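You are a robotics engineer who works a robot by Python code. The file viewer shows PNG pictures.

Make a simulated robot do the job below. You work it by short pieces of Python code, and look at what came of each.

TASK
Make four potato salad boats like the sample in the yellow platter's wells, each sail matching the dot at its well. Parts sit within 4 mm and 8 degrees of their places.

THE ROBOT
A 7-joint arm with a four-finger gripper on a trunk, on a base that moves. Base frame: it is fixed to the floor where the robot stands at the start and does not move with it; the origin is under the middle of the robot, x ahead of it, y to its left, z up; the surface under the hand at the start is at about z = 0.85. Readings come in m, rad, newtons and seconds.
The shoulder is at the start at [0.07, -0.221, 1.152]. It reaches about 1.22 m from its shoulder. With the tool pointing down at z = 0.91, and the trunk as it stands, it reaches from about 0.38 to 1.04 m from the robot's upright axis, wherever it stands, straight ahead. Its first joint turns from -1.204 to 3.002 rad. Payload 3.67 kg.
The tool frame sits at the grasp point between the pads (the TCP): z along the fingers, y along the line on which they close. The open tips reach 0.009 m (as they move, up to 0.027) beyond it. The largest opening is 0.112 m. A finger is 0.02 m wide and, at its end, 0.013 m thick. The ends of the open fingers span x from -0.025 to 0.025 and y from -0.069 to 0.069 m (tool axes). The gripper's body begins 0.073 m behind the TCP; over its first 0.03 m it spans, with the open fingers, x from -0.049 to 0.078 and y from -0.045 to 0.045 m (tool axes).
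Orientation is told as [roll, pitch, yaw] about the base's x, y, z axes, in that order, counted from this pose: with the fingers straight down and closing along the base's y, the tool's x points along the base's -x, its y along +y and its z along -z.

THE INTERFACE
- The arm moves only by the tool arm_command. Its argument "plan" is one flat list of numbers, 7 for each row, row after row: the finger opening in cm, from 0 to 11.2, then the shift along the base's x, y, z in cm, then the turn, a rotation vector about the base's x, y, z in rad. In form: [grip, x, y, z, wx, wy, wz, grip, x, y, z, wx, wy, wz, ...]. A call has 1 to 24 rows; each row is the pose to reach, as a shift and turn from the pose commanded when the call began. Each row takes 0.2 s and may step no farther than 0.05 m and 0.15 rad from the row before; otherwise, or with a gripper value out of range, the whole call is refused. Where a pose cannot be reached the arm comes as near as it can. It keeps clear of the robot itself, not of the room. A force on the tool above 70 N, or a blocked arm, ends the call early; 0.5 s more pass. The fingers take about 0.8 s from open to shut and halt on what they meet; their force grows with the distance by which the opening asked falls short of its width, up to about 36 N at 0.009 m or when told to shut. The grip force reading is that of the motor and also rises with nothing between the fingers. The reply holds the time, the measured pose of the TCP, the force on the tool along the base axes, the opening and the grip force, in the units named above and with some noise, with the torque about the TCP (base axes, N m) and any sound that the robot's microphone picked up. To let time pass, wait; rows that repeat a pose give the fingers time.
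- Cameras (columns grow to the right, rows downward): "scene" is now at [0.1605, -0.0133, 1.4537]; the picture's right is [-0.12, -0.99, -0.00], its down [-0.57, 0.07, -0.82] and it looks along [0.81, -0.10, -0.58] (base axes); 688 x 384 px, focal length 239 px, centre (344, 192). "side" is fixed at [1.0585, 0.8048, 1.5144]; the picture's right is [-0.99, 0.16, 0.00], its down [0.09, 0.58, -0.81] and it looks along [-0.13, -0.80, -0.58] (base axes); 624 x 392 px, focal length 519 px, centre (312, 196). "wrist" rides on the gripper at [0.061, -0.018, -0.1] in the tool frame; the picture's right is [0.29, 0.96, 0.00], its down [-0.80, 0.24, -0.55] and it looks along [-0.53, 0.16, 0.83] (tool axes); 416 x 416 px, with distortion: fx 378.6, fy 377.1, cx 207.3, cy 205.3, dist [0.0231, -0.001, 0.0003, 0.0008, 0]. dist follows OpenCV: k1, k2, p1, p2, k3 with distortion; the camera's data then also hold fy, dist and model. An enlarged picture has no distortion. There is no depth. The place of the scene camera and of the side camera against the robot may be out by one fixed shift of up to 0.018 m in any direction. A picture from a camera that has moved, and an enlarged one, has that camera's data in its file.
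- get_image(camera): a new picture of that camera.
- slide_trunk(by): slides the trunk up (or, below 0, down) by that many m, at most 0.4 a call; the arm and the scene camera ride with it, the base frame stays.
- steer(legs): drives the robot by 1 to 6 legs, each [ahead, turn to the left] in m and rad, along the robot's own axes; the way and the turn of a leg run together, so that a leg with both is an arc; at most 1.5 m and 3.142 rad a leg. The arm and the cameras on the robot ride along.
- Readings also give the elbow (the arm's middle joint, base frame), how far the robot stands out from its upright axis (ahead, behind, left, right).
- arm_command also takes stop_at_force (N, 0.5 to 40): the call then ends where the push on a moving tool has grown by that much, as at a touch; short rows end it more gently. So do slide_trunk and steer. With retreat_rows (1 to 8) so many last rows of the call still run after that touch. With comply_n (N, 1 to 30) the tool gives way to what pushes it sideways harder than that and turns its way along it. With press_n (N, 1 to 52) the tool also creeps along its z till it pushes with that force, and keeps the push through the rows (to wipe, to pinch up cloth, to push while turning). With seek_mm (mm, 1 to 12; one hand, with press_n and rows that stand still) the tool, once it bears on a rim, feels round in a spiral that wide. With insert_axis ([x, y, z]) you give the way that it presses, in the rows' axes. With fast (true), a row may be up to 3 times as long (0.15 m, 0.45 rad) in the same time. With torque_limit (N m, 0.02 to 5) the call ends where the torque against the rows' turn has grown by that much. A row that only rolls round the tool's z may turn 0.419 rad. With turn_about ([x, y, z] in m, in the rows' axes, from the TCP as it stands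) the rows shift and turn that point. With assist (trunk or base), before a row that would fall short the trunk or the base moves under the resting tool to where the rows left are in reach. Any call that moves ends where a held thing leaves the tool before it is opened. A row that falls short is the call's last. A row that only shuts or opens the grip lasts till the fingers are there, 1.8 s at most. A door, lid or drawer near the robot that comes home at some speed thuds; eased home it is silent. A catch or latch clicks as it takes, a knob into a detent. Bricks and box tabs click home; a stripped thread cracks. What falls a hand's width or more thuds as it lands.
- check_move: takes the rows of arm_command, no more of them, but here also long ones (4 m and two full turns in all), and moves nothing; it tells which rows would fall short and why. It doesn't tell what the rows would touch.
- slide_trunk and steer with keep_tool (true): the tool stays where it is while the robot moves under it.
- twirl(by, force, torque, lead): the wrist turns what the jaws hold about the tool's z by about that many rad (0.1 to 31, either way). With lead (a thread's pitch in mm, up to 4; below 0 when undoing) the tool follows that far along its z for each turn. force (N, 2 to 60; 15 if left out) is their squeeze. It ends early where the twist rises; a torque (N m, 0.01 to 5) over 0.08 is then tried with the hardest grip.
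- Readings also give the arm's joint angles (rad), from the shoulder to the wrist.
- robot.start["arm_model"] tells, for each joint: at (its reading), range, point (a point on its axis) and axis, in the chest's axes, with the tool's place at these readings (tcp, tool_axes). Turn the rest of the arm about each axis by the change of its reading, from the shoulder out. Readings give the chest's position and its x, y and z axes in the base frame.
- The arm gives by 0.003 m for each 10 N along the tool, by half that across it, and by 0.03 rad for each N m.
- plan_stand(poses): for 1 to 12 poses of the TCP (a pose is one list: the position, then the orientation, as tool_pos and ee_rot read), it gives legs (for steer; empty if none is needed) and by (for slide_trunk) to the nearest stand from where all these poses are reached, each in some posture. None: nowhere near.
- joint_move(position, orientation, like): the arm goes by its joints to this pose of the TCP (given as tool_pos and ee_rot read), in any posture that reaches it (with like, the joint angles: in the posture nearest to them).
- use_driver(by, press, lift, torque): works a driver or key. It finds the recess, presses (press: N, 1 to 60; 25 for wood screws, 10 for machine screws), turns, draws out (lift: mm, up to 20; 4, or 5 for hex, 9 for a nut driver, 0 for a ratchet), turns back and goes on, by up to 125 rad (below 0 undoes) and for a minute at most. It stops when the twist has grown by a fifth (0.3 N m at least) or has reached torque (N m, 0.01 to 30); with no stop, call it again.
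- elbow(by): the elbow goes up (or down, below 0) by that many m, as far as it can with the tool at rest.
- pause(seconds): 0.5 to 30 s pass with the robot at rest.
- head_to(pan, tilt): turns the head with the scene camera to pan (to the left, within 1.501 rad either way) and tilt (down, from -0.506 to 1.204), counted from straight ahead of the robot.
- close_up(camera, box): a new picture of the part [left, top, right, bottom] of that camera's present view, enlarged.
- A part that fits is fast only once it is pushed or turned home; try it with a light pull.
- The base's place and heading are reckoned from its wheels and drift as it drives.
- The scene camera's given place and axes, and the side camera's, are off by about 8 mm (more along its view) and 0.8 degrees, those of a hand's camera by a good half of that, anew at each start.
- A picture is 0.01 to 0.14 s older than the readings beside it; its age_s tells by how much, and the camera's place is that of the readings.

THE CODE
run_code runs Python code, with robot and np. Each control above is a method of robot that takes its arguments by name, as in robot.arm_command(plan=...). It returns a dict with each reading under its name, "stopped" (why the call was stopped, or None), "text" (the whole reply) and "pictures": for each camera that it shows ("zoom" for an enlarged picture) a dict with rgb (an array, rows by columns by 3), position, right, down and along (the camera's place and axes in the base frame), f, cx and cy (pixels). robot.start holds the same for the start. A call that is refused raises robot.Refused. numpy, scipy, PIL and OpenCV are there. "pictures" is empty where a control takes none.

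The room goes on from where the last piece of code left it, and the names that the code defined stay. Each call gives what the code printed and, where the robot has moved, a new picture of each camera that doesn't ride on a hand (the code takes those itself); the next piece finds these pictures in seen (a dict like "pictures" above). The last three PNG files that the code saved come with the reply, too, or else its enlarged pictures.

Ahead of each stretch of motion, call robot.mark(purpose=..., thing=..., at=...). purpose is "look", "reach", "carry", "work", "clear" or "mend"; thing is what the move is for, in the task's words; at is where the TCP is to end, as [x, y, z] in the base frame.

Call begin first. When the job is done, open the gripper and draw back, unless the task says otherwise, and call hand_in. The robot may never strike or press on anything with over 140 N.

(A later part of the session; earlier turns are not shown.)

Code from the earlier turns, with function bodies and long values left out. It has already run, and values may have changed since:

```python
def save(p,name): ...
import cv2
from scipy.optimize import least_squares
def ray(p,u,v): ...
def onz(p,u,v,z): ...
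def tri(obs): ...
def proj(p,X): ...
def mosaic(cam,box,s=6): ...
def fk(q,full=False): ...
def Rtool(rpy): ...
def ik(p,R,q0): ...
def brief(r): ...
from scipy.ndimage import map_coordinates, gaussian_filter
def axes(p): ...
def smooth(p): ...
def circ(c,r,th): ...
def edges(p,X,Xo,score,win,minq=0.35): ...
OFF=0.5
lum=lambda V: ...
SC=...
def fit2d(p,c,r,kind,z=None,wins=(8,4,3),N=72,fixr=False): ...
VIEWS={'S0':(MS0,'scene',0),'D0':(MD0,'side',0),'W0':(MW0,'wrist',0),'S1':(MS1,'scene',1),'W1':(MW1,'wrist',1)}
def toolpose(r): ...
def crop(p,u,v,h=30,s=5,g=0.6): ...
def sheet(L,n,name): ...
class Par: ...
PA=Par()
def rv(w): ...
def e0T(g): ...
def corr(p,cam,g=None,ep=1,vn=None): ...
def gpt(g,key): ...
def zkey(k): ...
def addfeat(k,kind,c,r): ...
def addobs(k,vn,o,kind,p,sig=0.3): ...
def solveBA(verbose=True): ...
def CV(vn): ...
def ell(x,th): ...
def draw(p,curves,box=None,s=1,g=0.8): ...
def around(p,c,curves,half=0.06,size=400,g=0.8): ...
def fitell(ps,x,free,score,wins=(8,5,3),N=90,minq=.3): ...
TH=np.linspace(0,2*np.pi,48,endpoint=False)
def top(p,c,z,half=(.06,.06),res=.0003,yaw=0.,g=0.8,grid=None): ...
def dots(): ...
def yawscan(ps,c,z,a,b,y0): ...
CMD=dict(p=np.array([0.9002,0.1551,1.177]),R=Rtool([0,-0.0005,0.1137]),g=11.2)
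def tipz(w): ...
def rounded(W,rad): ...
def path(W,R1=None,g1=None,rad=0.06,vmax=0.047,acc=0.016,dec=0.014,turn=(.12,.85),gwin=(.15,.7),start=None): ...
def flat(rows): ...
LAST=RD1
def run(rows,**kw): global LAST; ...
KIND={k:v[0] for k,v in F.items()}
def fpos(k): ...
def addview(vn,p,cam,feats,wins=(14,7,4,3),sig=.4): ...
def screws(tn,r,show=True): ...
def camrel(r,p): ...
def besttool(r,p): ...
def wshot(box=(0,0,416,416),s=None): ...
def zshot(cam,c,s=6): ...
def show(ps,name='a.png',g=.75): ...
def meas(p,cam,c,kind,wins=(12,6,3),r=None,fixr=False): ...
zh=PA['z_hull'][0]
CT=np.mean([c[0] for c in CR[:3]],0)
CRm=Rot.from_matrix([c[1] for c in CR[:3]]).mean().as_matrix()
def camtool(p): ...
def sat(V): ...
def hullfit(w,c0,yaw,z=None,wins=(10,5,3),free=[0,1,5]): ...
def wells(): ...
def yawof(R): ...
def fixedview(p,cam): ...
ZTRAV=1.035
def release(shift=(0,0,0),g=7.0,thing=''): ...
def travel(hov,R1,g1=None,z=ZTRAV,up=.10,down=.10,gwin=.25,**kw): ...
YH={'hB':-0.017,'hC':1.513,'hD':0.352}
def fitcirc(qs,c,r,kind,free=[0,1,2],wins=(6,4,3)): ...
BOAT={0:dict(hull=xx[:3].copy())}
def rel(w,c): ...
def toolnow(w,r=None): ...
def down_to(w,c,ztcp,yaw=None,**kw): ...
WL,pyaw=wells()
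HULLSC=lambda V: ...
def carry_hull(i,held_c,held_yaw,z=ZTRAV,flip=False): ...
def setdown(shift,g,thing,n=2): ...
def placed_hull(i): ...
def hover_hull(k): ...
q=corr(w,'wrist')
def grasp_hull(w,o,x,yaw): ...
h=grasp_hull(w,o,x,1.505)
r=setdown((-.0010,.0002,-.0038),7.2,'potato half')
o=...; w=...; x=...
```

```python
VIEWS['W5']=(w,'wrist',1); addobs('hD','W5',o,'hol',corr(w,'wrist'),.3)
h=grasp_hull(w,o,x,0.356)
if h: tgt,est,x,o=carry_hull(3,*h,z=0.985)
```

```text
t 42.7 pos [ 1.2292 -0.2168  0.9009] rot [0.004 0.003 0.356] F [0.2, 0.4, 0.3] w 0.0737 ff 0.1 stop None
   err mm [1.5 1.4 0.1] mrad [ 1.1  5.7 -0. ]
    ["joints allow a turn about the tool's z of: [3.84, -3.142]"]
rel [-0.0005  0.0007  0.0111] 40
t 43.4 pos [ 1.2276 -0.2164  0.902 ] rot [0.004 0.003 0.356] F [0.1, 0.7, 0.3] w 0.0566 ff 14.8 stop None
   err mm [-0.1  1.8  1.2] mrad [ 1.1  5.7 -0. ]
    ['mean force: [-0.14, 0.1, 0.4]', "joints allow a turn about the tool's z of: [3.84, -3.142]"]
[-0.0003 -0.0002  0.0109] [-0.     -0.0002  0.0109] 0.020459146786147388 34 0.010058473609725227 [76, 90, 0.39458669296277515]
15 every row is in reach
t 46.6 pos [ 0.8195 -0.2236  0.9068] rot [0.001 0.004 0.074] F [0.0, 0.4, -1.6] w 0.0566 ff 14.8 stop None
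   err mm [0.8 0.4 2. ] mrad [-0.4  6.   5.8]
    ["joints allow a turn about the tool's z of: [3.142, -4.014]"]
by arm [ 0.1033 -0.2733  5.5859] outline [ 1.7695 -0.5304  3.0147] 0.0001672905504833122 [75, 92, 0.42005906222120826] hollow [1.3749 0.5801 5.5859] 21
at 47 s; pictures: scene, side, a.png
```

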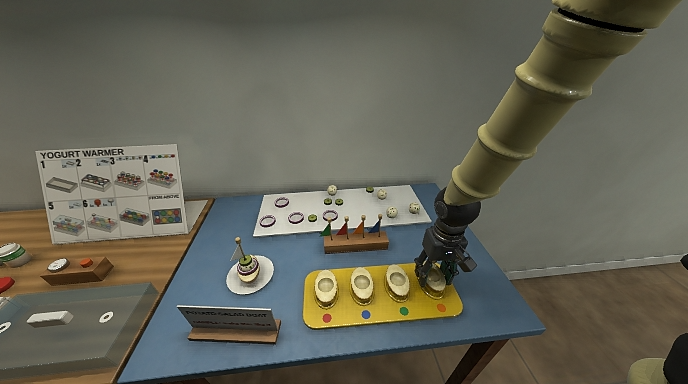

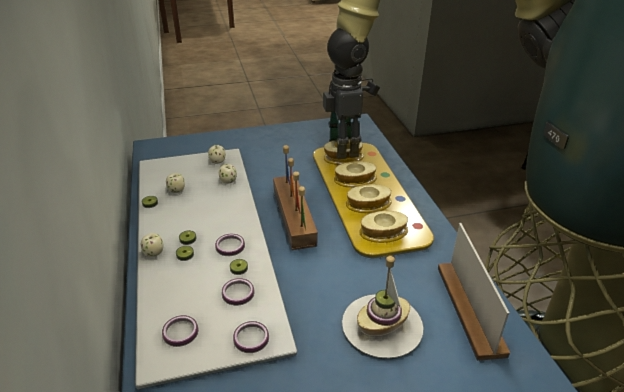

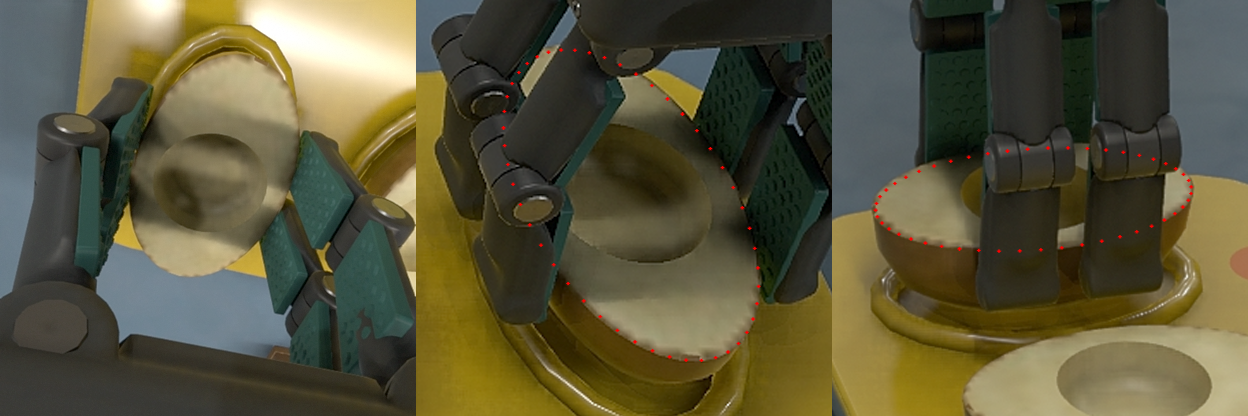

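```python
sd=solveBA(False); print(PA['wrist'],PA['side'],PA['scene'],PA['z_hull'],PA['z_pk'],PA['z_ring'],PA['z_pS'])
zh=PA['z_hull'][0]; WL,pyaw=wells()
S1,D0c,W1=CV('S1'),CV('D0'),CV('W1')
BALL={}
for k,o_ in dict(b1=[(S1,660,72),(D0c,153,616)],b2=[(S1,962,95),(D0c,295,247)],b3=[(S1,1022,202),(D0c,613,192)],b4=[(S1,1159,177),(D0c,548,76)]).items(): BALL[k]=tri(o_)[0]; print(k,BALL[k])
def ballpts(x,nz=41,na=48):
    cx,cy,zc,Rr,Hh,n=x; ph=np.linspace(-np.pi/2,np.pi/2,nz); 
    rr=Rr*np.abs(np.cos(ph))**(2/n); zz=Hh*np.sign(ph)*np.abs(np.sin(ph))**(2/n); a=np.linspace(0,2*np.pi,na,endpoint=False)
    return np.stack([cx+np.outer(rr,np.cos(a)),cy+np.outer(rr,np.sin(a)),zc+np.outer(zz,np.ones(na))],-1).reshape(-1,3)
ANG=np.linspace(0,2*np.pi,72,endpoint=False); DIRS=np.stack([np.cos(ANG),np.sin(ANG)],-1)
def sil(p,x):
    u=proj(p,ballpts(x,61,96)); s=u@DIRS.T; return u[s.argmax(0)],s.max(0)
def edges2(p,u,n,win):
    s=np.arange(-win-1,win+1.01,0.25); P=u[:,None,:]+s[None,:,None]*n[:,None,:]; im=smooth(p)
    V=np.stack([map_coordinates(im[...,c],[P[...,1]-OFF,P[...,0]-OFF],order=1,mode='nearest') for c in range(3)],-1)
    D_=V[:,:-8]-V[:,8:]; g=np.abs(D_.mean(-1))+2*np.abs(D_[...,0]-D_[...,2]); sg=s[4:-4]; k=g.argmax(1); q=g.max(1)
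    ok=(k>0)&(k<len(sg)-1)&(q>.25*np.percentile(q,75))
    return np.where(ok)[0],(u+sg[k][:,None]*n)[ok]
def fitball(ps,x,free,wins=(6,4,3)):
    x=np.array(x,float)
    for win in wins:
        E=[edges2(p,sil(p,x)[0],DIRS,win) for p in ps]
        def f(y):
            xx=x.copy();xx[free]=y
            return np.concatenate([sil(p,xx)[1][i]-(uv*DIRS[i]).sum(1) for p,(i,uv) in zip(ps,E)])
        s=least_squares(f,x[free],loss='cauchy',f_scale=.7,x_scale=np.array([1e-3]*5+[.1])[free],diff_step=1e-5); x[free]=s.x
    r_=f(s.x); return x,int((np.abs(r_)<1.2).sum()),len(r_)
L=[];BF={}
for k,b in BALL.items():
    x_,*st=fitball([S1,D0c],[b[0],b[1],.879,.0197,.0188,2.2],[0,1,2,3,4,5]); print(k,x_,st); BF[k]=x_
    for p in(S1,D0c):
        a=around(p,x_[:3],[],.028,400); u0=proj(p,x_[:3])[0]; h_=int(.028*p['f']/np.linalg.norm(x_[:3]-p['position']))
        for u in sil(p,x_)[0]: cv2.circle(a,tuple(int(v) for v in ((u-[int(u0[0])-h_,int(u0[1])-h_])*200/h_)),1,(255,0,0),-1)
        L.append(a)
sheet(L,4,'a.png')
```

```text
rms circ [0.2007 0.3167 0.3048] grip 0.21242568971324793
[-0.0004 -0.0001 -0.0086  0.0063 -0.0032  0.0023] [ 0.0036  0.0091  0.0065  0.0013 -0.0019 -0.0054] [ 0.0101  0.0157  0.006  -0.0009  0.0006  0.0072] [0.8894] [0.8702] [0.8704] [0.917]
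b1 [1.2312 0.0551 0.8974]
b2 [ 1.2014 -0.1434  0.8972]
b3 [ 1.0902 -0.1632  0.8975]
b4 [ 1.113  -0.2501  0.8974]
code34:9: RuntimeWarning: divide by zero encountered in power
  rr=Rr*np.abs(np.cos(ph))**(2/n); zz=Hh*np.sign(ph)*np.abs(np.sin(ph))**(2/n); a=np.linspace(0,2*np.pi,na,endpoint=False)
code34:9: RuntimeWarning: invalid value encountered in multiply
  rr=Rr*np.abs(np.cos(ph))**(2/n); zz=Hh*np.sign(ph)*np.abs(np.sin(ph))**(2/n); a=np.linspace(0,2*np.pi,na,endpoint=False)
b1 [1.2316 0.0545 0.8795 0.0195 0.0205 2.4883] [113, 127]
b2 [ 1.2017 -0.1439  0.8794  0.0195  0.0212  2.3458] [110, 119]
b3 [ 1.0906 -0.1636  0.8794  0.0197  0.0208  2.4079] [119, 131]
b4 [ 1.1135 -0.2499  0.8795  0.0196  0.0208  2.431 ] [103, 109]
at 47 s; pictures: a.png
```

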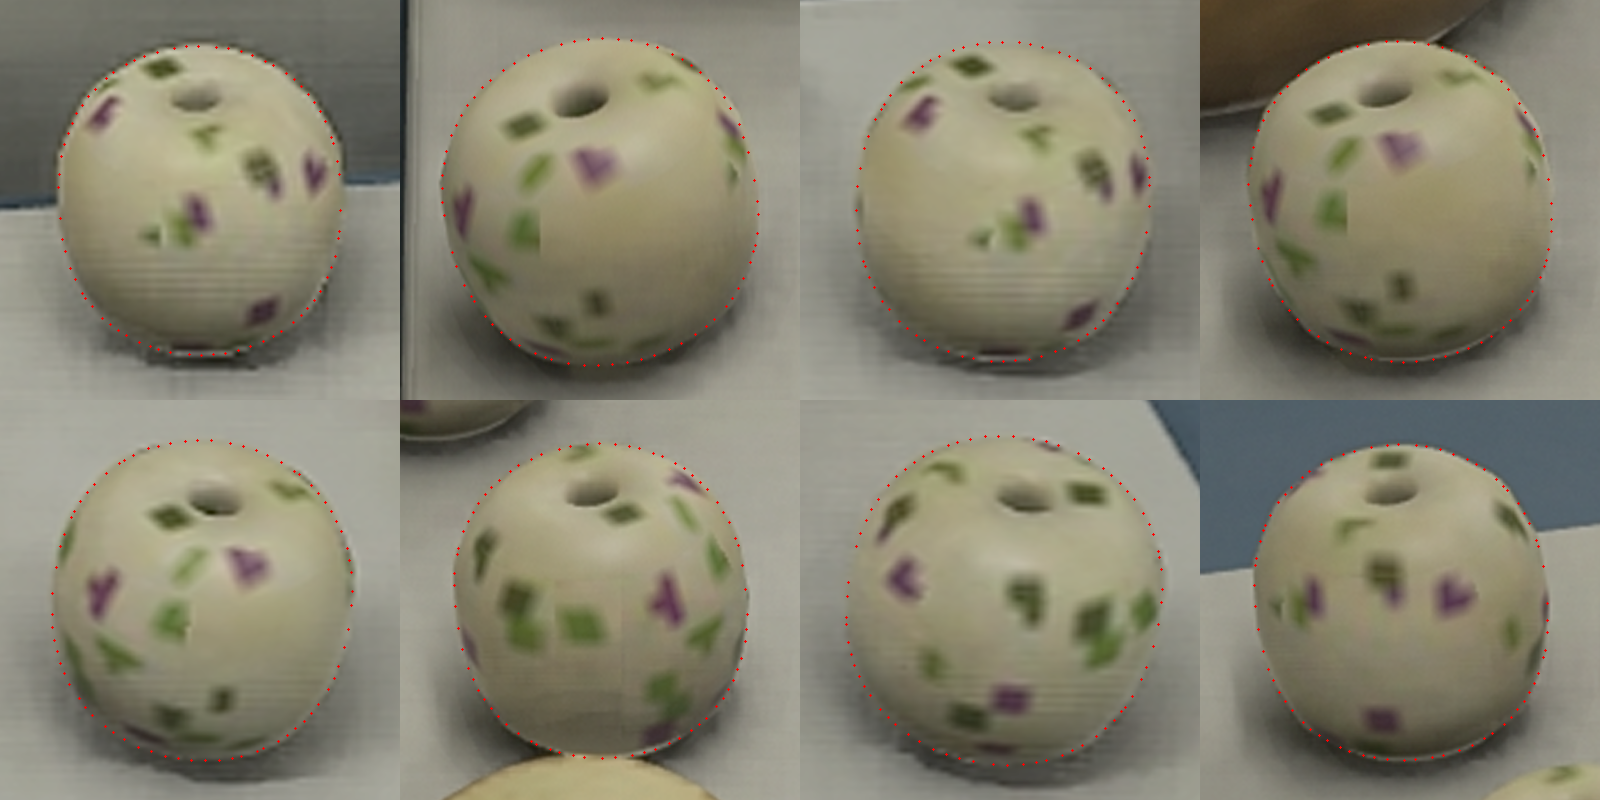

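```python
BSH=[.0196,.0208,2.42]; ZB=0.8794
for k in BF: BF[k]=np.r_[BF[k][:2],ZB]
RW=Rtool([0.0005,-0.003,pyaw])
def ballw(w,c,wins=(10,5,3),free=[0,1]):
    x,n,m=fitball([corr(w,'wrist')],[*c,*BSH],free,wins=wins); return x[:3],n,m
def drawsil(p,x):
    a=draw(p,[])
    for u in sil(p,[*x,*BSH])[0]: cv2.circle(a,tuple(int(v) for v in u),1,(255,0,0),-1)
    return a
def hover_ball(k,z=ZTRAV):
    hov=np.r_[BF[k][:2],0.8985+.009+tipz(.058)]
    robot.mark(purpose='reach',thing='potato salad ball',at=list(map(float,hov)))
    rows=travel(hov,RW,6.0,z=z,gwin=.3); ck=robot.check_move(plan=flat(rows[:24]))['text']; print(len(rows),ck); assert 'every row' in ck
    r=run(rows); w=wshot(); c,n,m=ballw(w,BF[k]); o=meas(w,'wrist',np.r_[c[:2],.8973],'hole',wins=(6,3,3),r=.0035)
    print('ball',(c-BF[k])*1000,n,m,'hole',(o['c']-c)*1000,o['r'],o['n'])
    return w,c,o
r=setdown((-.0013,-.0001,-.0050),7.2,'potato half')
if r:
    w,c,o=hover_ball('b4',0.985); show([drawsil(corr(w,'wrist'),c)]+placed_hull(3))
    x_,*st=fitcirc([S1,D0c,W1],[*PA['fpS'],.893],.0245,'ring',wins=(8,4,3)); y_,*s2=fitell([S1,D0c,W1],[*PA['fpS'],.8827,.0462,.0282,.372],[2,5],sat,wins=(8,4,3)); print('sample ring',x_,st,'hull',y_,s2,PA['fpS'],PA['z_pS'])
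```

```text
t 47.4 pos [ 0.8173 -0.2244  0.9022] rot [0.001 0.002 0.074] F [-0.5, -1.1, 2.3] w 0.0566 ff 14.2 stop None
   err mm [-0.1 -0.3  2.4] mrad [-0.3  4.   5.8]
    ["joints allow a turn about the tool's z of: [3.142, -4.014]"]
t 47.9 pos [ 0.816  -0.2237  0.8997] rot [0.001 0.004 0.074] F [-0.6, 0.0, -0.6] w 0.0718 ff 0.1 stop None
   err mm [-1.4  0.4 -0.1] mrad [-0.4  6.   5.8]
    ['mean force: [0.06, -0.07, 0.92]', "joints allow a turn about the tool's z of: [3.142, -4.014]"]
12 every row is in reach
t 50.7 pos [ 1.1118 -0.2484  0.9336] rot [0.001 0.002 0.074] F [-0.5, -0.2, 0.3] w 0.0596 ff 0.1 stop None
   err mm [-1.7  1.5  1.1] mrad [ 0.1  5.  -2.9]
    ["joints allow a turn about the tool's z of: [3.84, -3.665]"]
ball [-0.883  -0.8082  0.    ] 60 68 hole [-0.7141 -0.0739 17.9   ] 0.0033930554026305277 72
placed 3 [ 0.3139  0.418  -0.056 ] [175, 175, 0.2069489635256974] yaw 0.00051155107298477
sample ring [0.8577 0.2761 0.8929 0.0245 0.0245 0.    ] [210, 216, 0.09627083818600252] hull [0.8577 0.2761 0.8839 0.0462 0.0282 0.3519] [104, 143, 0.65596953299211] [0.8577 0.2761] [0.917]
at 51 s; pictures: scene, side, a.png
```

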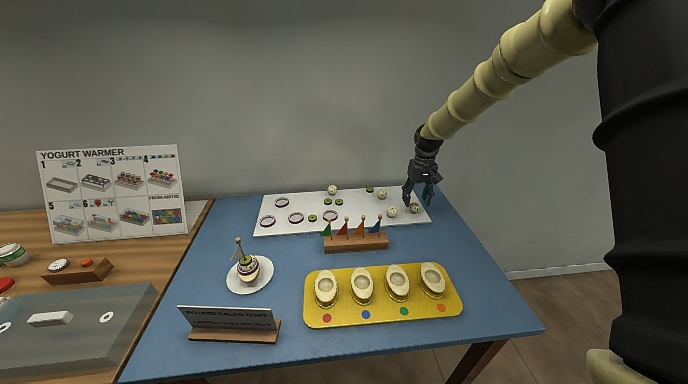

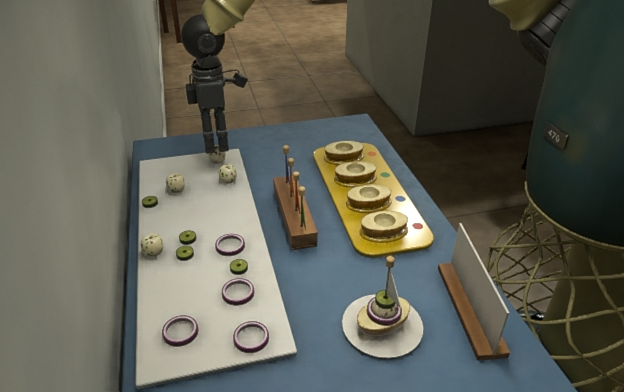

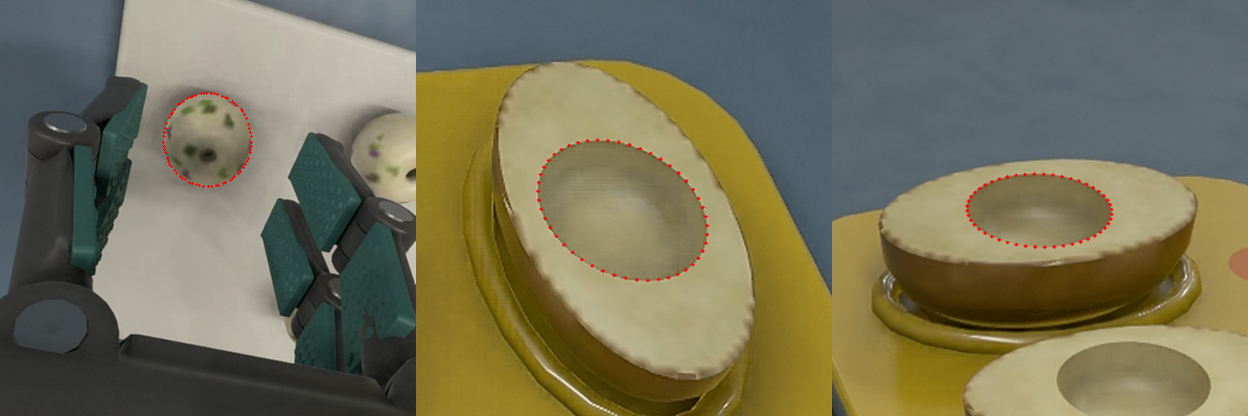

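```python
def grasp_ball(w,c):
    robot.mark(purpose='reach',thing='potato salad ball',at=[float(c[0]),float(c[1]),0.902])
    r=down_to(w,c,ZB-0.0045+tipz(.038)); w=wshot(); c,n,m=ballw(w,c); t,R=toolnow(w); print('rel',rel(w,c),n,m,'z',t[2])
    if not(np.abs(rel(w,c)[:2]).max()<.003 and abs(r['contact_force'][2])<4 and n>35): show([w]); return None
    r=run([(CMD['p'],CMD['R'],3.4)]); w=wshot(); c,n,m=ballw(w,c,wins=(6,4,3)); t2,R=toolnow(w)
    o=meas(w,'wrist',np.r_[c[:2],.8973],'hole',wins=(6,3,3),r=.0034); print('held',rel(w,c),n,m,'hole',rel(w,o['c']),o['r'],o['n'],'z',t2[2])
    hc=rel(w,c); hc[2]=(t[2]+t2[2])/2-ZB
    return w,c,o,hc
h=grasp_ball(w,(c+np.r_[o['c'][:2],ZB])/2)
if h:
    w,c,o,hc=h; wb0=w; show([drawsil(corr(w,'wrist'),c),zshot('scene',c),zshot('side',c)])
```

```text
t 51.8 pos [ 1.1137 -0.2499  0.9027] rot [ 0.001 -0.001  0.074] F [-0.7, -0.3, 0.4] w 0.0596 ff 0.1 stop None
   err mm [0.  1.  1.9] mrad [ 0.3  2.  -2.9]
    ["joints allow a turn about the tool's z of: [3.84, -3.665]"]
rel [0.0012 0.0003 0.0218] 50 64 z 0.9020396639669124
t 52.4 pos [ 1.1141 -0.2505  0.9039] rot [0.001 0.    0.08 ] F [0.3, 0.3, -0.3] w 0.0364 ff 8.5 stop None
   err mm [0.4 0.4 3.1] mrad [0.3 3.  3.1]
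    ['mean force: [0.32, 0.11, -0.04]', "joints allow a turn about the tool's z of: [3.84, -3.665]"]
held [ 0.001  -0.0006  0.0224] 31 51 hole [ 0.0015 -0.0002  0.0045] 0.003402132028747853 64 z 0.9029079231238226
at 52 s; pictures: scene, side, a.png
```

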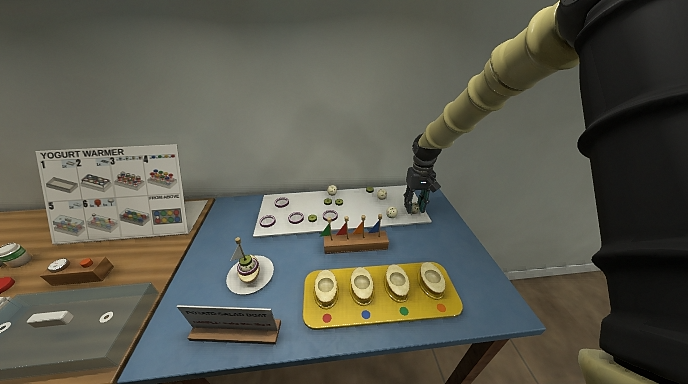

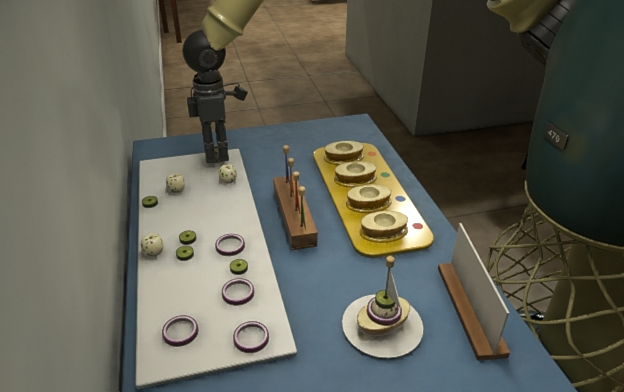

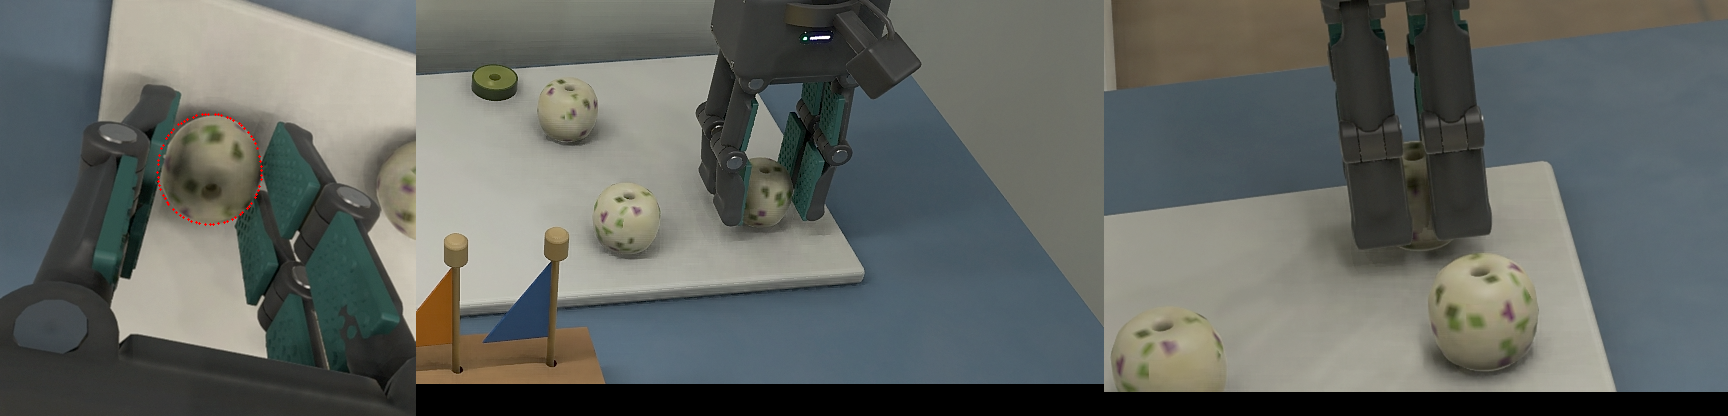

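```python
SK=[('scr',a,b) for a in(-1,1) for b in(0,1)]
def screwobs(t,R):
    g=PA.__getitem__; XT=np.array([gpt(g,k) for k in SK]); X=t+XT@R.T
    p=zshot('side',X.mean(0)); q=fixedview(p,'side'); U=proj(q,X)
    G=p['rgb'].astype(np.float32).mean(-1); s=0.00105*p['f']/np.linalg.norm(X.mean(0)-q['position'])
    Dg=cv2.GaussianBlur(G,(0,0),s*1.3)-cv2.GaussianBlur(G,(0,0),s*.55)
    best=max(((sum(Dg[int(b+dy),int(a+dx)] for a,b in U),dx,dy) for dx in range(-9,10) for dy in range(-9,10))); out=[]
    for (a,b) in U+best[1:]:
        a,b=int(a),int(b); w_=Dg[b-2:b+3,a-2:a+3]; w_=np.clip(w_-.5*w_.max(),0,None)+1e-9; yy,xx=np.mgrid[-2:3,-2:3]
        out.append([a+.5+(w_*xx).sum()/w_.sum(),b+.5+(w_*yy).sum()/w_.sum()])
    return q,XT,np.array(out),p
def wristat(w,t,R):
    "wrist picture posed from a tool pose"
    q=dict(w); C=R@CRm; q.update(position=t+R@CT,right=C[:,0],down=C[:,1],along=C[:,2]); return corr(q,'wrist')
def toolfix(w,feats=(),r=None,use_side=True,verbose=True):
    "feats: (ellipse params, score, wins). best tool pose from readings, side camera and wrist camera"
    t0,R0_=besttool(r or LAST,w); d=np.zeros(6)
    if use_side: q,XT,uv,_=screwobs(t0,R0_)
    th=np.linspace(0,2*np.pi,90,endpoint=False); wl={k:v for k,v in w.items()}
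    for it in range(3):
        wq=wristat(wl,t0+d[:3],rv(d[3:])@R0_); E=[]
        for x,score,wins in feats:
            xo=np.array(x,float); xo[3:5]*=1.1; E.append((x,)+edges(wq,ell(x,th),ell(xo,th),score,wins[it],.4))
        def f(d,parts=False):
            t=t0+d[:3];R=rv(d[3:])@R0_; a=[d[:3]/.0005,d[3:]/.0010]
            if use_side: a.append(((proj(q,t+XT@R.T)-uv)/1.2).ravel())
            wq=wristat(wl,t,R)
            for x,i,u,n in E:
                if len(i)>5: a.append(((proj(wq,ell(x,th[i]))-u)*n).sum(1)/.8)
            return a if parts else np.concatenate(a)
        def g(d):
            a=f(d,True); k=3 if use_side else 2
            return np.concatenate(a[:k]+[np.sign(v)*np.sqrt(np.log1p(v**2))*.45 for v in a[k:]])
        d=least_squares(g,d,x_scale=1e-3,diff_step=None).x
    if verbose:
        a=f(d,True); print('  fix mm',np.round(d[:3]*1000,2),'mrad',np.round(d[3:]*1000,1),'screws px',np.round(a[2]*1.2,1) if use_side else '',[(int((np.abs(v)<1.2).sum()),len(v)) for v in a[(3 if use_side else 2):]])
    return t0+d[:3],rv(d[3:])@R0_
def hullfeat(i): return [([*BOAT[i]['hull'][:2],zh,.0207,.0207,0],SC['hol'],(4,3,2)),([*BOAT[i]['hull'][:2],zh,.0462,.0282,pyaw+.002],HULLSC,(4,3,2))]
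def carry(thing,dest,above,z=ZTRAV,R1=None):
    robot.mark(purpose='carry',thing=thing,at=list(map(float,dest)))
    rows=travel(dest+[0,-.0004,above],RW if R1 is None else R1,z=z,dec=.010); ck=robot.check_move(plan=flat(rows[:24]))['text']; print(len(rows),ck); assert 'every row' in ck
    return run(rows)
hc=np.array([.0012,-.0003,hc[2]]); print(hc)
i=3; tgt=np.r_[BOAT[i]['hull'][:2],ZB+.015]; dest=tgt-RW@hc
r=carry('potato salad ball',dest,.017,z=0.985); w=wshot(); t,R=toolfix(w,hullfeat(i)); est=t+R@hc; print('ball-target',(est-tgt)*1000)
wq=wristat(w,t,R); sq=fixedview(zshot('scene',tgt),'scene'); dq=fixedview(zshot('side',tgt),'side')
hole=est+[0,0,.0179]; CU=[ell(f_[0],TH) for f_ in hullfeat(i)]+[circ(hole,.0034,TH[::4])]
for nm,q in(('w',wq),('s',sq),('d',dq)):
    o=fit2d(q,hole,.0034,'hole',wins=(4,3,2)); print(nm,(o['c']-hole)*1000,o['r'],o['n']) if o else None
show([cv2.resize(draw(wq,CU),(500,500))]+[around(q,est,CU,.05,500) for q in(sq,dq)])
```

```text
[ 0.0012 -0.0003  0.0231]
12 every row is in reach
t 55.1 pos [ 0.8179 -0.2234  0.9353] rot [0.001 0.    0.08 ] F [0.9, -1.0, 0.0] w 0.0364 ff 7.7 stop None
   err mm [-1.7 -0.3  0.8] mrad [0.3 3.  3.1]
    ["joints allow a turn about the tool's z of: [2.793, -4.014]"]
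  fix mm [0.5  0.33 0.32] mrad [ 0.1 -0.1 -0. ] screws px [ 0.2 -0.  -0.1 -0.1  0.2  0.  -0.1  0. ] [(29, 32), (18, 31)]
ball-target [-0.8633  0.0031 18.0742]
w [-0.2535  0.3143  0.    ] 0.003206280186564825 56
s [0.6672 0.3232 0.    ] 0.003342769846985093 48
d [0.3287 2.2004 0.    ] 0.002558231399822568 37
at 55 s; pictures: scene, side, a.png
```

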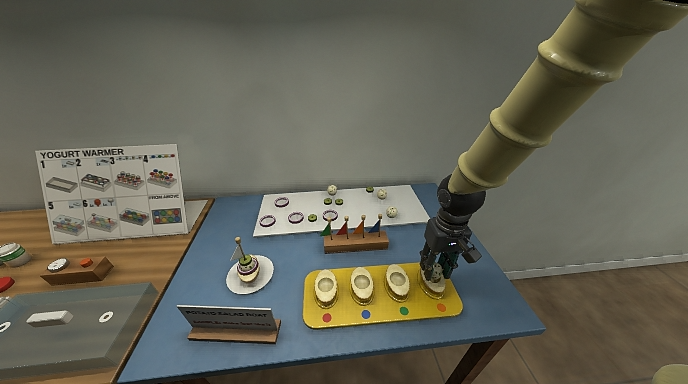

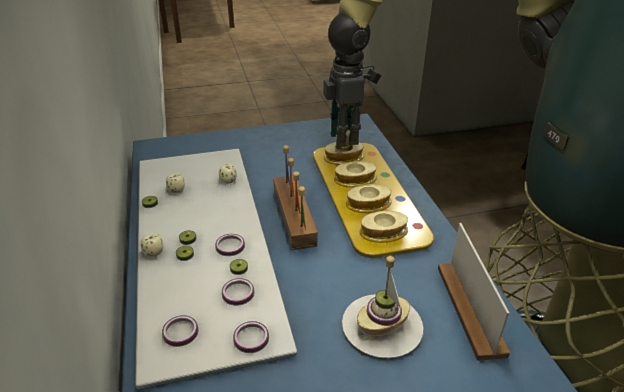

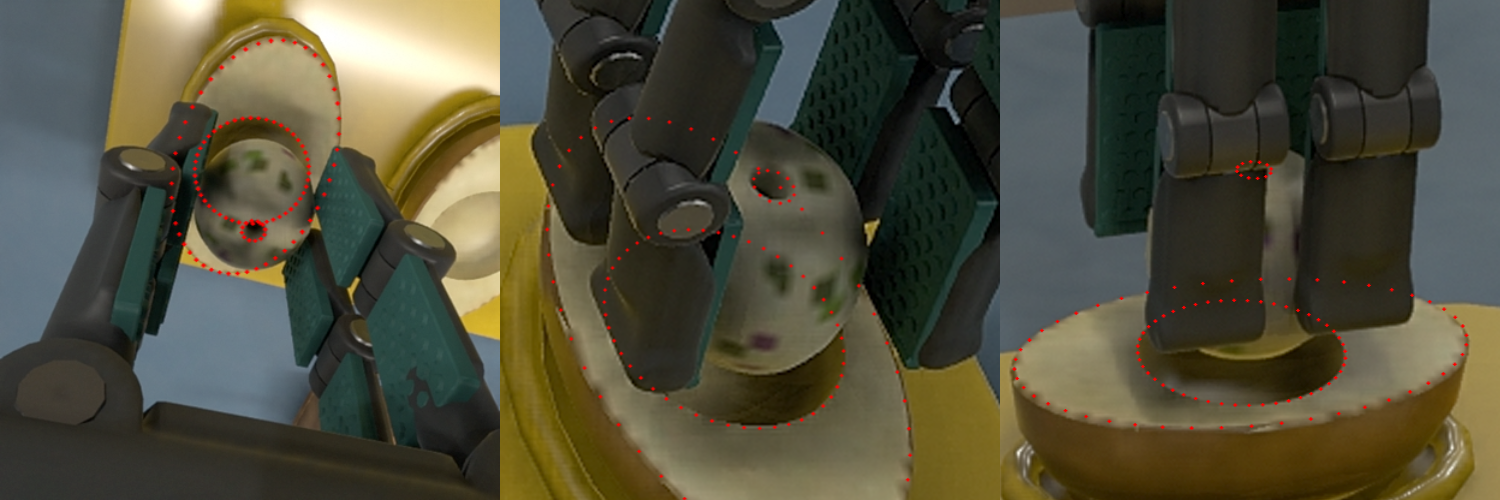

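```python
def lower(shift,dec=.004,**kw):
    p=CMD['p'].copy(); sh=np.array(shift,float); rows=path([p+[0,0,sh[2]]],acc=.008,dec=dec); out=[]
    for q,R,g in rows:
        f=min(1,(q[2]-p[2])/sh[2]*2.2); out.append((q+np.r_[sh[:2]*f,0],R,g))
    return run(out,**kw)
r=lower((.0007,-.0002,-.0181)); w=wshot(); t,R=toolfix(w,hullfeat(i)[1:]); est=t+R@hc; print('ball-target',(est-tgt)*1000,'tips over hull',(t[2]-tipz(.0364)-zh)*1000)
wq=wristat(w,t,R); sq=fixedview(zshot('scene',tgt),'scene'); dq=fixedview(zshot('side',tgt),'side')
hole=est+[0,0,.0179]; CU=[ell(f_[0],TH) for f_ in hullfeat(i)]+[circ(hole,.0034,TH[::4])]
for nm,q in(('w',wq),('s',sq)):
    o=fit2d(q,hole,.0034,'hole',wins=(4,3,2)); print(nm,(o['c']-hole)*1000,o['r'],o['n']) if o else None
show([cv2.resize(draw(wq,CU),(500,500))]+[around(q,est,CU[1:],.05,500) for q in(sq,dq)])
```

```text
t 56.3 pos [ 0.8199 -0.2212  0.9189] rot [0.001 0.    0.08 ] F [-0.9, -0.2, 3.6] w 0.0364 ff 7.6 stop None
   err mm [-0.4  2.1  2.5] mrad [0.3 3.  3.1]
    ["joints allow a turn about the tool's z of: [2.967, -4.014]"]
  fix mm [0.1  0.68 0.27] mrad [-0.  -0.4  0.1] screws px [-0.2  0.  -0.5 -0.2 -0.3 -0.1 -0.4 -0.1] [(21, 35)]
ball-target [0.6737 0.8007 1.1934] tips over hull 2.688258306140945
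w [-0.2866  0.3517  0.    ] 0.0031774452696601814 57
s [-0.0143 -0.0707  0.    ] 0.0032582133283431125 57
at 56 s; pictures: scene, side, a.png
```

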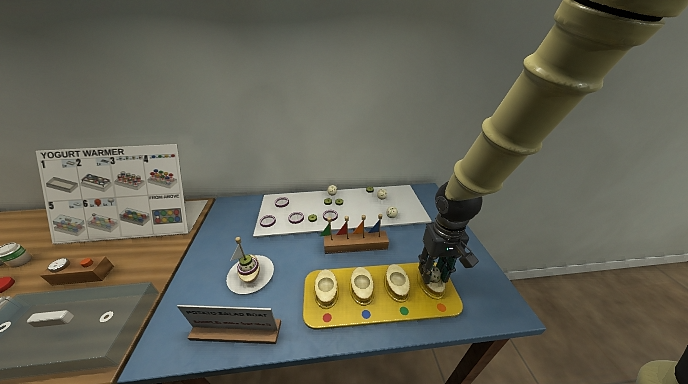

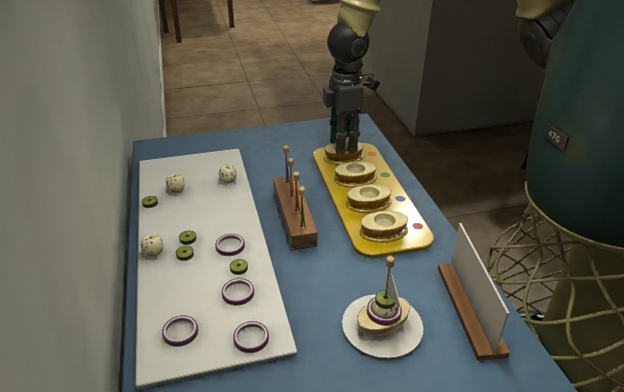

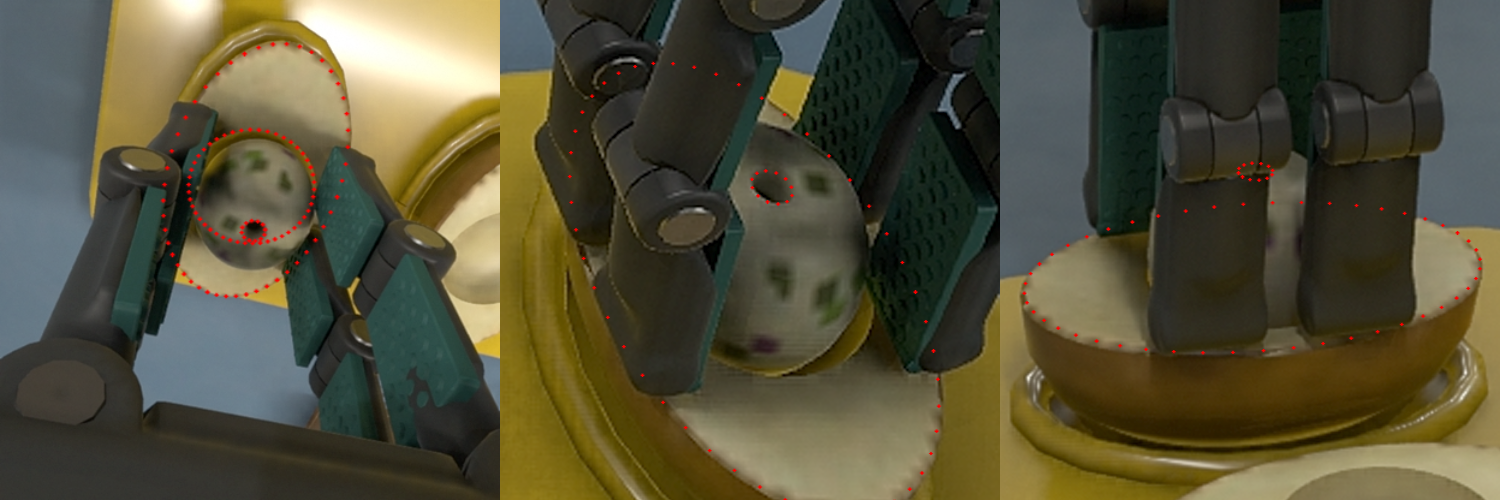

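```python
def letgo(g,thing):
    robot.mark(purpose='clear',thing=thing,at=list(map(float,CMD['p'])))
    return run([(CMD['p'],CMD['R'],g)])
def placed_ball(i):
    hcn=BOAT[i]['hull']; tgt=np.r_[hcn[:2],ZB+.016]; sq=fixedview(zshot('scene',tgt),'scene'); dq=fixedview(zshot('side',tgt),'side')
    hx,*st=fitcirc([sq,dq],tgt+[0,0,.0179],.0034,'hole',wins=(8,4,3,2)); b,*s2=fitball([sq,dq],[*tgt,*BSH],[0,1,2],wins=(5,3))
    y,*s3=fitell([sq,dq],[*hcn[:2],zh,.0462,.0282,pyaw],[0,1,5],HULLSC,wins=(5,3))
    print('ball',i,'hole',hx[:3],'hole-hull',(hx[:2]-hcn[:2])*1000,st,'centre-hull',(b[:3]-tgt)*1000,s2,'hull moved',(y[:2]-hcn[:2])*1000,y[5]-pyaw)
    BOAT[i]['hole']=hx[:3].copy(); BOAT[i]['ball']=b[:3].copy()
    return [around(q,tgt,[ell(hx,TH[::4]),circ([*hcn[:2],zh],.0207,TH)],.05,416) for q in(sq,dq)]
for k in BF:
    hx,*st=fitcirc([S1,D0c],np.r_[BF[k][:2],.8973],.0034,'hole',wins=(4,3,2)); print(k,hx[:3],(hx[:2]-BF[k][:2])*1000,st)
r=letgo(5.2,'potato salad ball')
w,c,o=hover_ball('b3',1.01); show([drawsil(corr(w,'wrist'),c)]+placed_ball(3))
```

```text
b1 [1.2313 0.0545 0.8966] [-0.3188 -0.0463] [172, 172, 0.48058437623919226]
b2 [ 1.2012 -0.1438  0.8967] [-0.4085  0.0502] [164, 165, 0.28165896568243]
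b3 [ 1.0903 -0.1637  0.8966] [-0.2555 -0.0507] [175, 175, 0.39435213640097705]
b4 [ 1.1132 -0.2498  0.8967] [-0.3257  0.0738] [173, 173, 0.4502209172424592]
t 57.3 pos [ 0.8201 -0.2217  0.9187] rot [0.003 0.002 0.08 ] F [-0.1, -0.5, -0.7] w 0.0516 ff 0.1 stop None
   err mm [-0.2  1.6  2.3] mrad [2.1 5.2 3.1]
    ['mean force: [-0.35, 0.13, 0.35]', "joints allow a turn about the tool's z of: [2.967, -4.014]"]
12 every row is in reach
t 60.1 pos [ 1.0918 -0.1639  0.932 ] rot [0.003 0.    0.08 ] F [0.3, 0.5, 0.4] w 0.0603 ff 0.1 stop None
   err mm [ 1.2 -0.3 -0.5] mrad [2.3 3.2 3.1]
    ["joints allow a turn about the tool's z of: [2.967, -3.84]"]
ball [1.2338 0.3148 0.    ] 57 67 hole [-0.3756 -0.4218 17.9   ] 0.003562966129804361 72
ball 3 hole [ 0.8197 -0.2227  0.9126] hole-hull [1.155 0.442] [174, 174, 0.4955334983454843] centre-hull [1.498  0.0418 0.2108] [81, 115] hull moved [-0.6816 -0.071 ] -0.007102320656972111
at 60 s; pictures: scene, side, a.png
```

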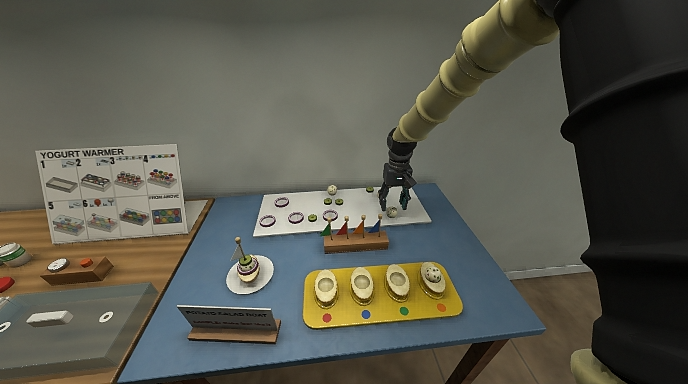

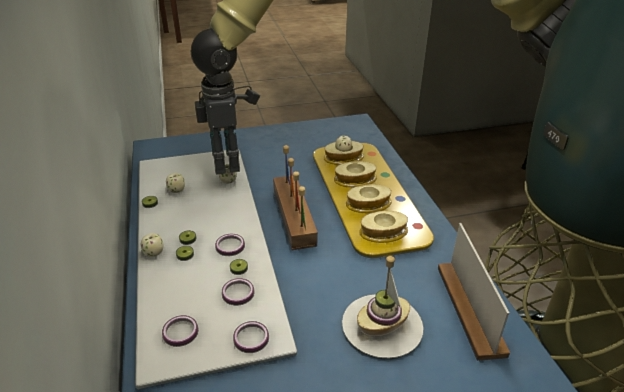

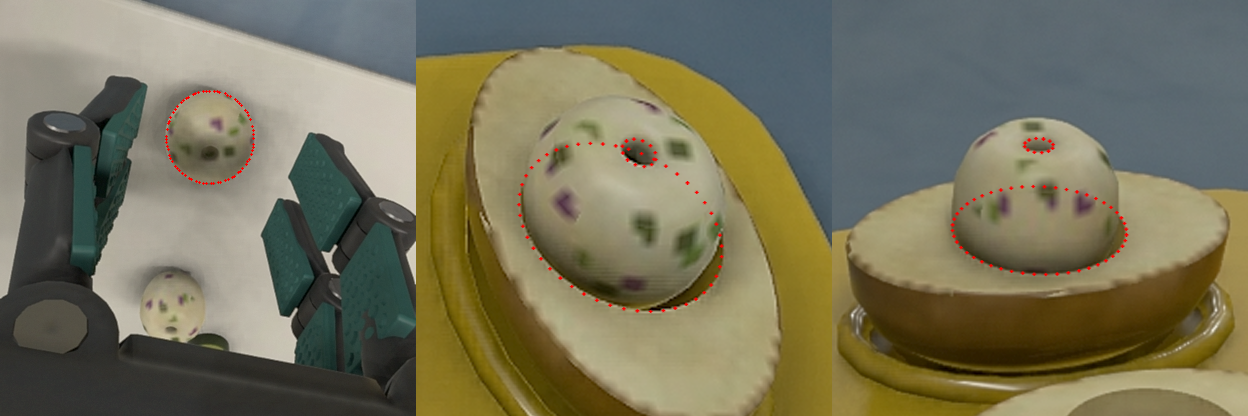

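```python
RISE=.016
def grasp_ball(w,c,k):
    robot.mark(purpose='reach',thing='potato salad ball',at=[float(c[0]),float(c[1]),0.902])
    r=down_to(w,c,ZB-0.0050+tipz(.038)); w=wshot(); t,R=toolfix(w); wq=wristat(w,t,R)
    x,n,m=fitball([wq],[*c,*BSH],[0,1],wins=(10,5,3)); c=x[:3]; print('rel',R.T@(c-t),'by fixed',R.T@(BF[k]-t),n,m,'z',t[2])
    if not(np.abs((c-t)[:2]).max()<.003 and abs(r['contact_force'][2])<4 and n>35): show([w]); return None
    r=run([(CMD['p'],CMD['R'],3.35)]); w=wshot(); t,R=toolfix(w); wq=wristat(w,t,R)
    o=fit2d(wq,np.r_[c[:2],.8967],.0034,'hole',wins=(6,3,3)); hw=R.T@(o['c']-t); hf=R.T@(BF[k]-t); print('hole',hw,o['r'],o['n'],'by fixed',hf)
    if not .034<r['grip_width']<.040: show([w]); return None
    hx=(hw[0]-.0004+hf[0])/2 if abs(hw[0]-hf[0])<.0012 else hw[0]-.0005
    return np.array([hx,0,hf[2]])
def over_hull(i,hc,z=ZTRAV):
    tgt=np.r_[BOAT[i]['hull'][:2],ZB+RISE]; dest=tgt-RW@hc
    r=carry('potato salad ball',dest,.012,z=z); w=wshot(); t,R=toolfix(w,hullfeat(i)); est=t+R@hc; print('ball-target',(est-tgt)*1000)
    wq=wristat(w,t,R); sq=fixedview(zshot('scene',tgt),'scene'); dq=fixedview(zshot('side',tgt),'side')
    hole=est+[0,0,.0173]; CU=[ell(f_[0],TH) for f_ in hullfeat(i)]+[circ(hole,.0034,TH[::4])]
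    for nm,q in(('w',wq),('s',sq)):
        o=fit2d(q,hole,.0034,'hole',wins=(4,3,2)); print(nm,(o['c']-hole)*1000,o['r'],o['n']) if o else None
    show([draw(wq,CU)]+[around(q,est,CU,.05,416) for q in(sq,dq)])
    return tgt,est
hc=grasp_ball(w,(c+np.r_[o['c'][:2],ZB])/2,'b3')
if hc is not None: print(hc); tgt,est=over_hull(2,hc,z=1.03)
```

```text
t 61.3 pos [ 1.0907 -0.1616  0.9013] rot [ 0.001 -0.001  0.08 ] F [0.0, -0.5, -0.4] w 0.0603 ff 0.0 stop None
   err mm [0.5 2.2 0.9] mrad [0.3 2.  3.1]
    ["joints allow a turn about the tool's z of: [3.142, -3.84]"]
  fix mm [-0.23 -0.08  0.14] mrad [ 0.1 -0.1  0. ] screws px [-0.1  0.1 -0.1  0.  -0.1  0.1 -0.1  0.1] []
rel [-0.0006 -0.001   0.0221] by fixed [-0.0005 -0.0019  0.0221] 54 70 z 0.9014841971077081
t 61.9 pos [ 1.0901 -0.162   0.9029] rot [ 0.003 -0.001  0.08 ] F [-1.0, -0.1, 1.1] w 0.0359 ff 6.8 stop None
   err mm [-0.1  1.8  2.5] mrad [2.3 2.2 3.1]
    ['mean force: [0.15, -0.06, -0.15]', "joints allow a turn about the tool's z of: [3.142, -3.84]"]
  fix mm [-0.61  0.25 -0.53] mrad [-0.2 -0.3  0.1] screws px [-0.2 -0.3 -0.5 -0.3 -0.2 -0.  -0.4 -0.3] []
hole [ 0.0002 -0.0001  0.0056] 0.003457063270155806 56 by fixed [-0.0004 -0.0022  0.0229]
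[-0.0003  0.      0.0229]
13 every row is in reach
t 65.1 pos [ 0.8131 -0.1282  0.9323] rot [0.003 0.    0.08 ] F [-0.4, 0.0, 0.5] w 0.0359 ff 5.7 stop None
   err mm [1.2 2.  2. ] mrad [2.3 3.2 3.1]
    ["joints allow a turn about the tool's z of: [2.269, -4.189]"]
  fix mm [ 0.44  0.18 -0.27] mrad [-0.4 -0.6  0.1] screws px [-0.2 -0.3 -0.7 -0.3 -0.3 -0.5 -0.5 -0.3] [(24, 27), (16, 30)]
ball-target [ 1.6039  1.1843 13.2454]
w [-0.7738  0.0746  0.    ] 0.003138801164873533 57
s [ 0.0387 -0.4316  0.    ] 0.003152219232183119 54
at 65 s; pictures: scene, side, a.png
```

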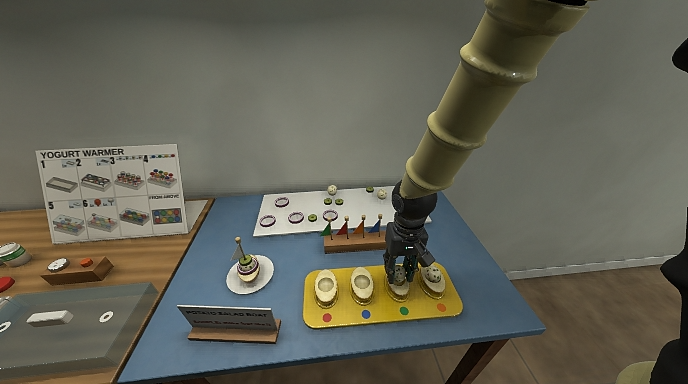

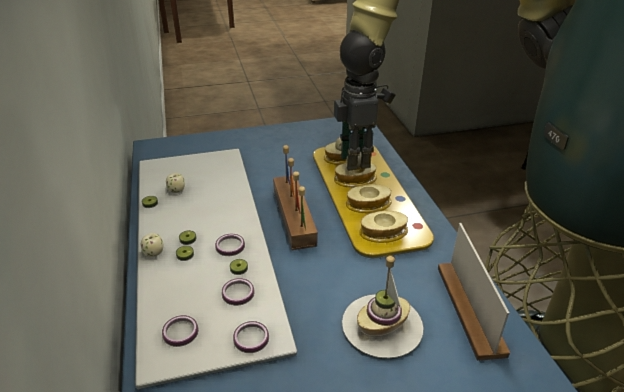

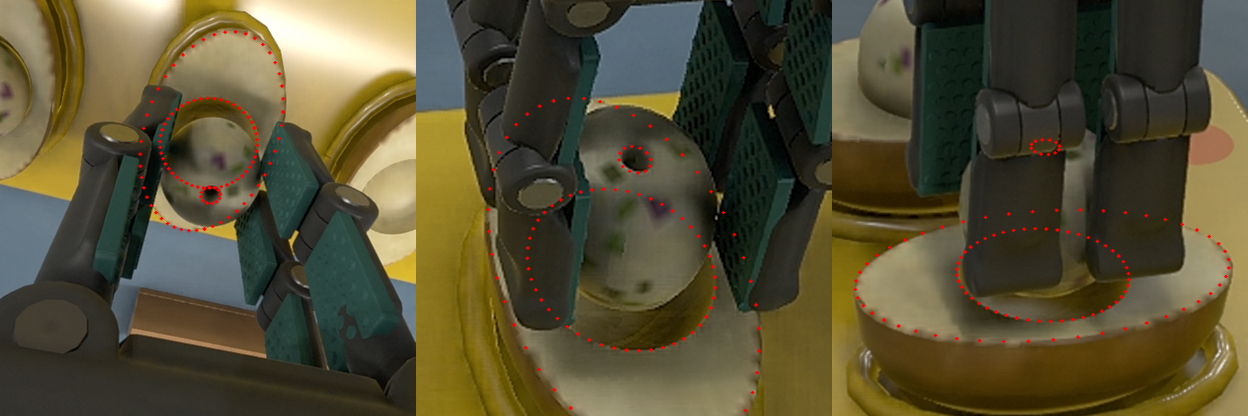

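```python
BIAS=np.array([.0002,.0010,.0010])
def carry(thing,dest,above,z=ZTRAV,R1=None):
    robot.mark(purpose='carry',thing=thing,at=list(map(float,dest)))
    rows=travel(dest-BIAS+[0,0,above],RW if R1 is None else R1,z=z,dec=.010); ck=robot.check_move(plan=flat(rows[:24]))['text']; print(len(rows),ck); assert 'every row' in ck
    return run(rows)
def seat_ball(i,hc,tgt,shift):
    r=lower(shift); w=wshot(); t,R=toolfix(w,hullfeat(i)[1:]); d=t+R@hc-tgt; print('ball-target',d*1000)
    if r['stopped'] or np.abs(d).max()>.0016 or np.abs(r['contact_force']).max()>8: show([w]); return False
    letgo(5.2,'potato salad ball'); return True
if seat_ball(2,hc,tgt,(-.0016,-.0013,-.0134)):
    w,c,o=hover_ball('b2',1.02); show([drawsil(corr(w,'wrist'),c)]+placed_ball(2))
```

```text
t 66.4 pos [ 0.8097 -0.1306  0.9183] rot [ 0.003 -0.001  0.08 ] F [-0.9, 1.0, 1.6] w 0.0359 ff 5.4 stop None
   err mm [-0.6  0.9  1.4] mrad [2.3 2.2 3.1]
    ["joints allow a turn about the tool's z of: [2.269, -4.189]"]
  fix mm [ 0.26  0.64 -0.28] mrad [-0.3 -0.4  0.1] screws px [-0.  -0.3 -0.4 -0.6 -0.1 -0.1 -0.4 -0.6] [(21, 33)]
ball-target [-1.5891 -0.1508  0.1047]
t 66.9 pos [ 0.8099 -0.1309  0.918 ] rot [ 0.003 -0.001  0.08 ] F [-0.5, -0.5, 1.3] w 0.0523 ff 0.1 stop None
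   err mm [-0.4  0.6  1.1] mrad [2.3 2.2 3.1]
    ['mean force: [0.08, 0.13, 0.2]', "joints allow a turn about the tool's z of: [2.269, -4.189]"]
14 every row is in reach
t 70.1 pos [ 1.2036 -0.144   0.9326] rot [ 0.002 -0.004  0.08 ] F [0.2, -0.1, -0.1] w 0.0605 ff 0.1 stop None
   err mm [ 1.9 -0.1  0.1] mrad [ 1.6 -0.9  3.1]
    ["joints allow a turn about the tool's z of: [3.491, -3.665]"]
ball [-0.3451 -0.5532  0.    ] 65 70 hole [-0.578  -0.0981 17.9   ] 0.0034026902155713896 72
ball 2 hole [ 0.8106 -0.1306  0.9126] hole-hull [-1.6903 -0.8451] [165, 168, 0.4224826269975356] centre-hull [-1.4485 -0.7936  0.3543] [75, 108] hull moved [-0.8462  0.087 ] -0.0005983626112918833
at 70 s; pictures: scene, side, a.png
```

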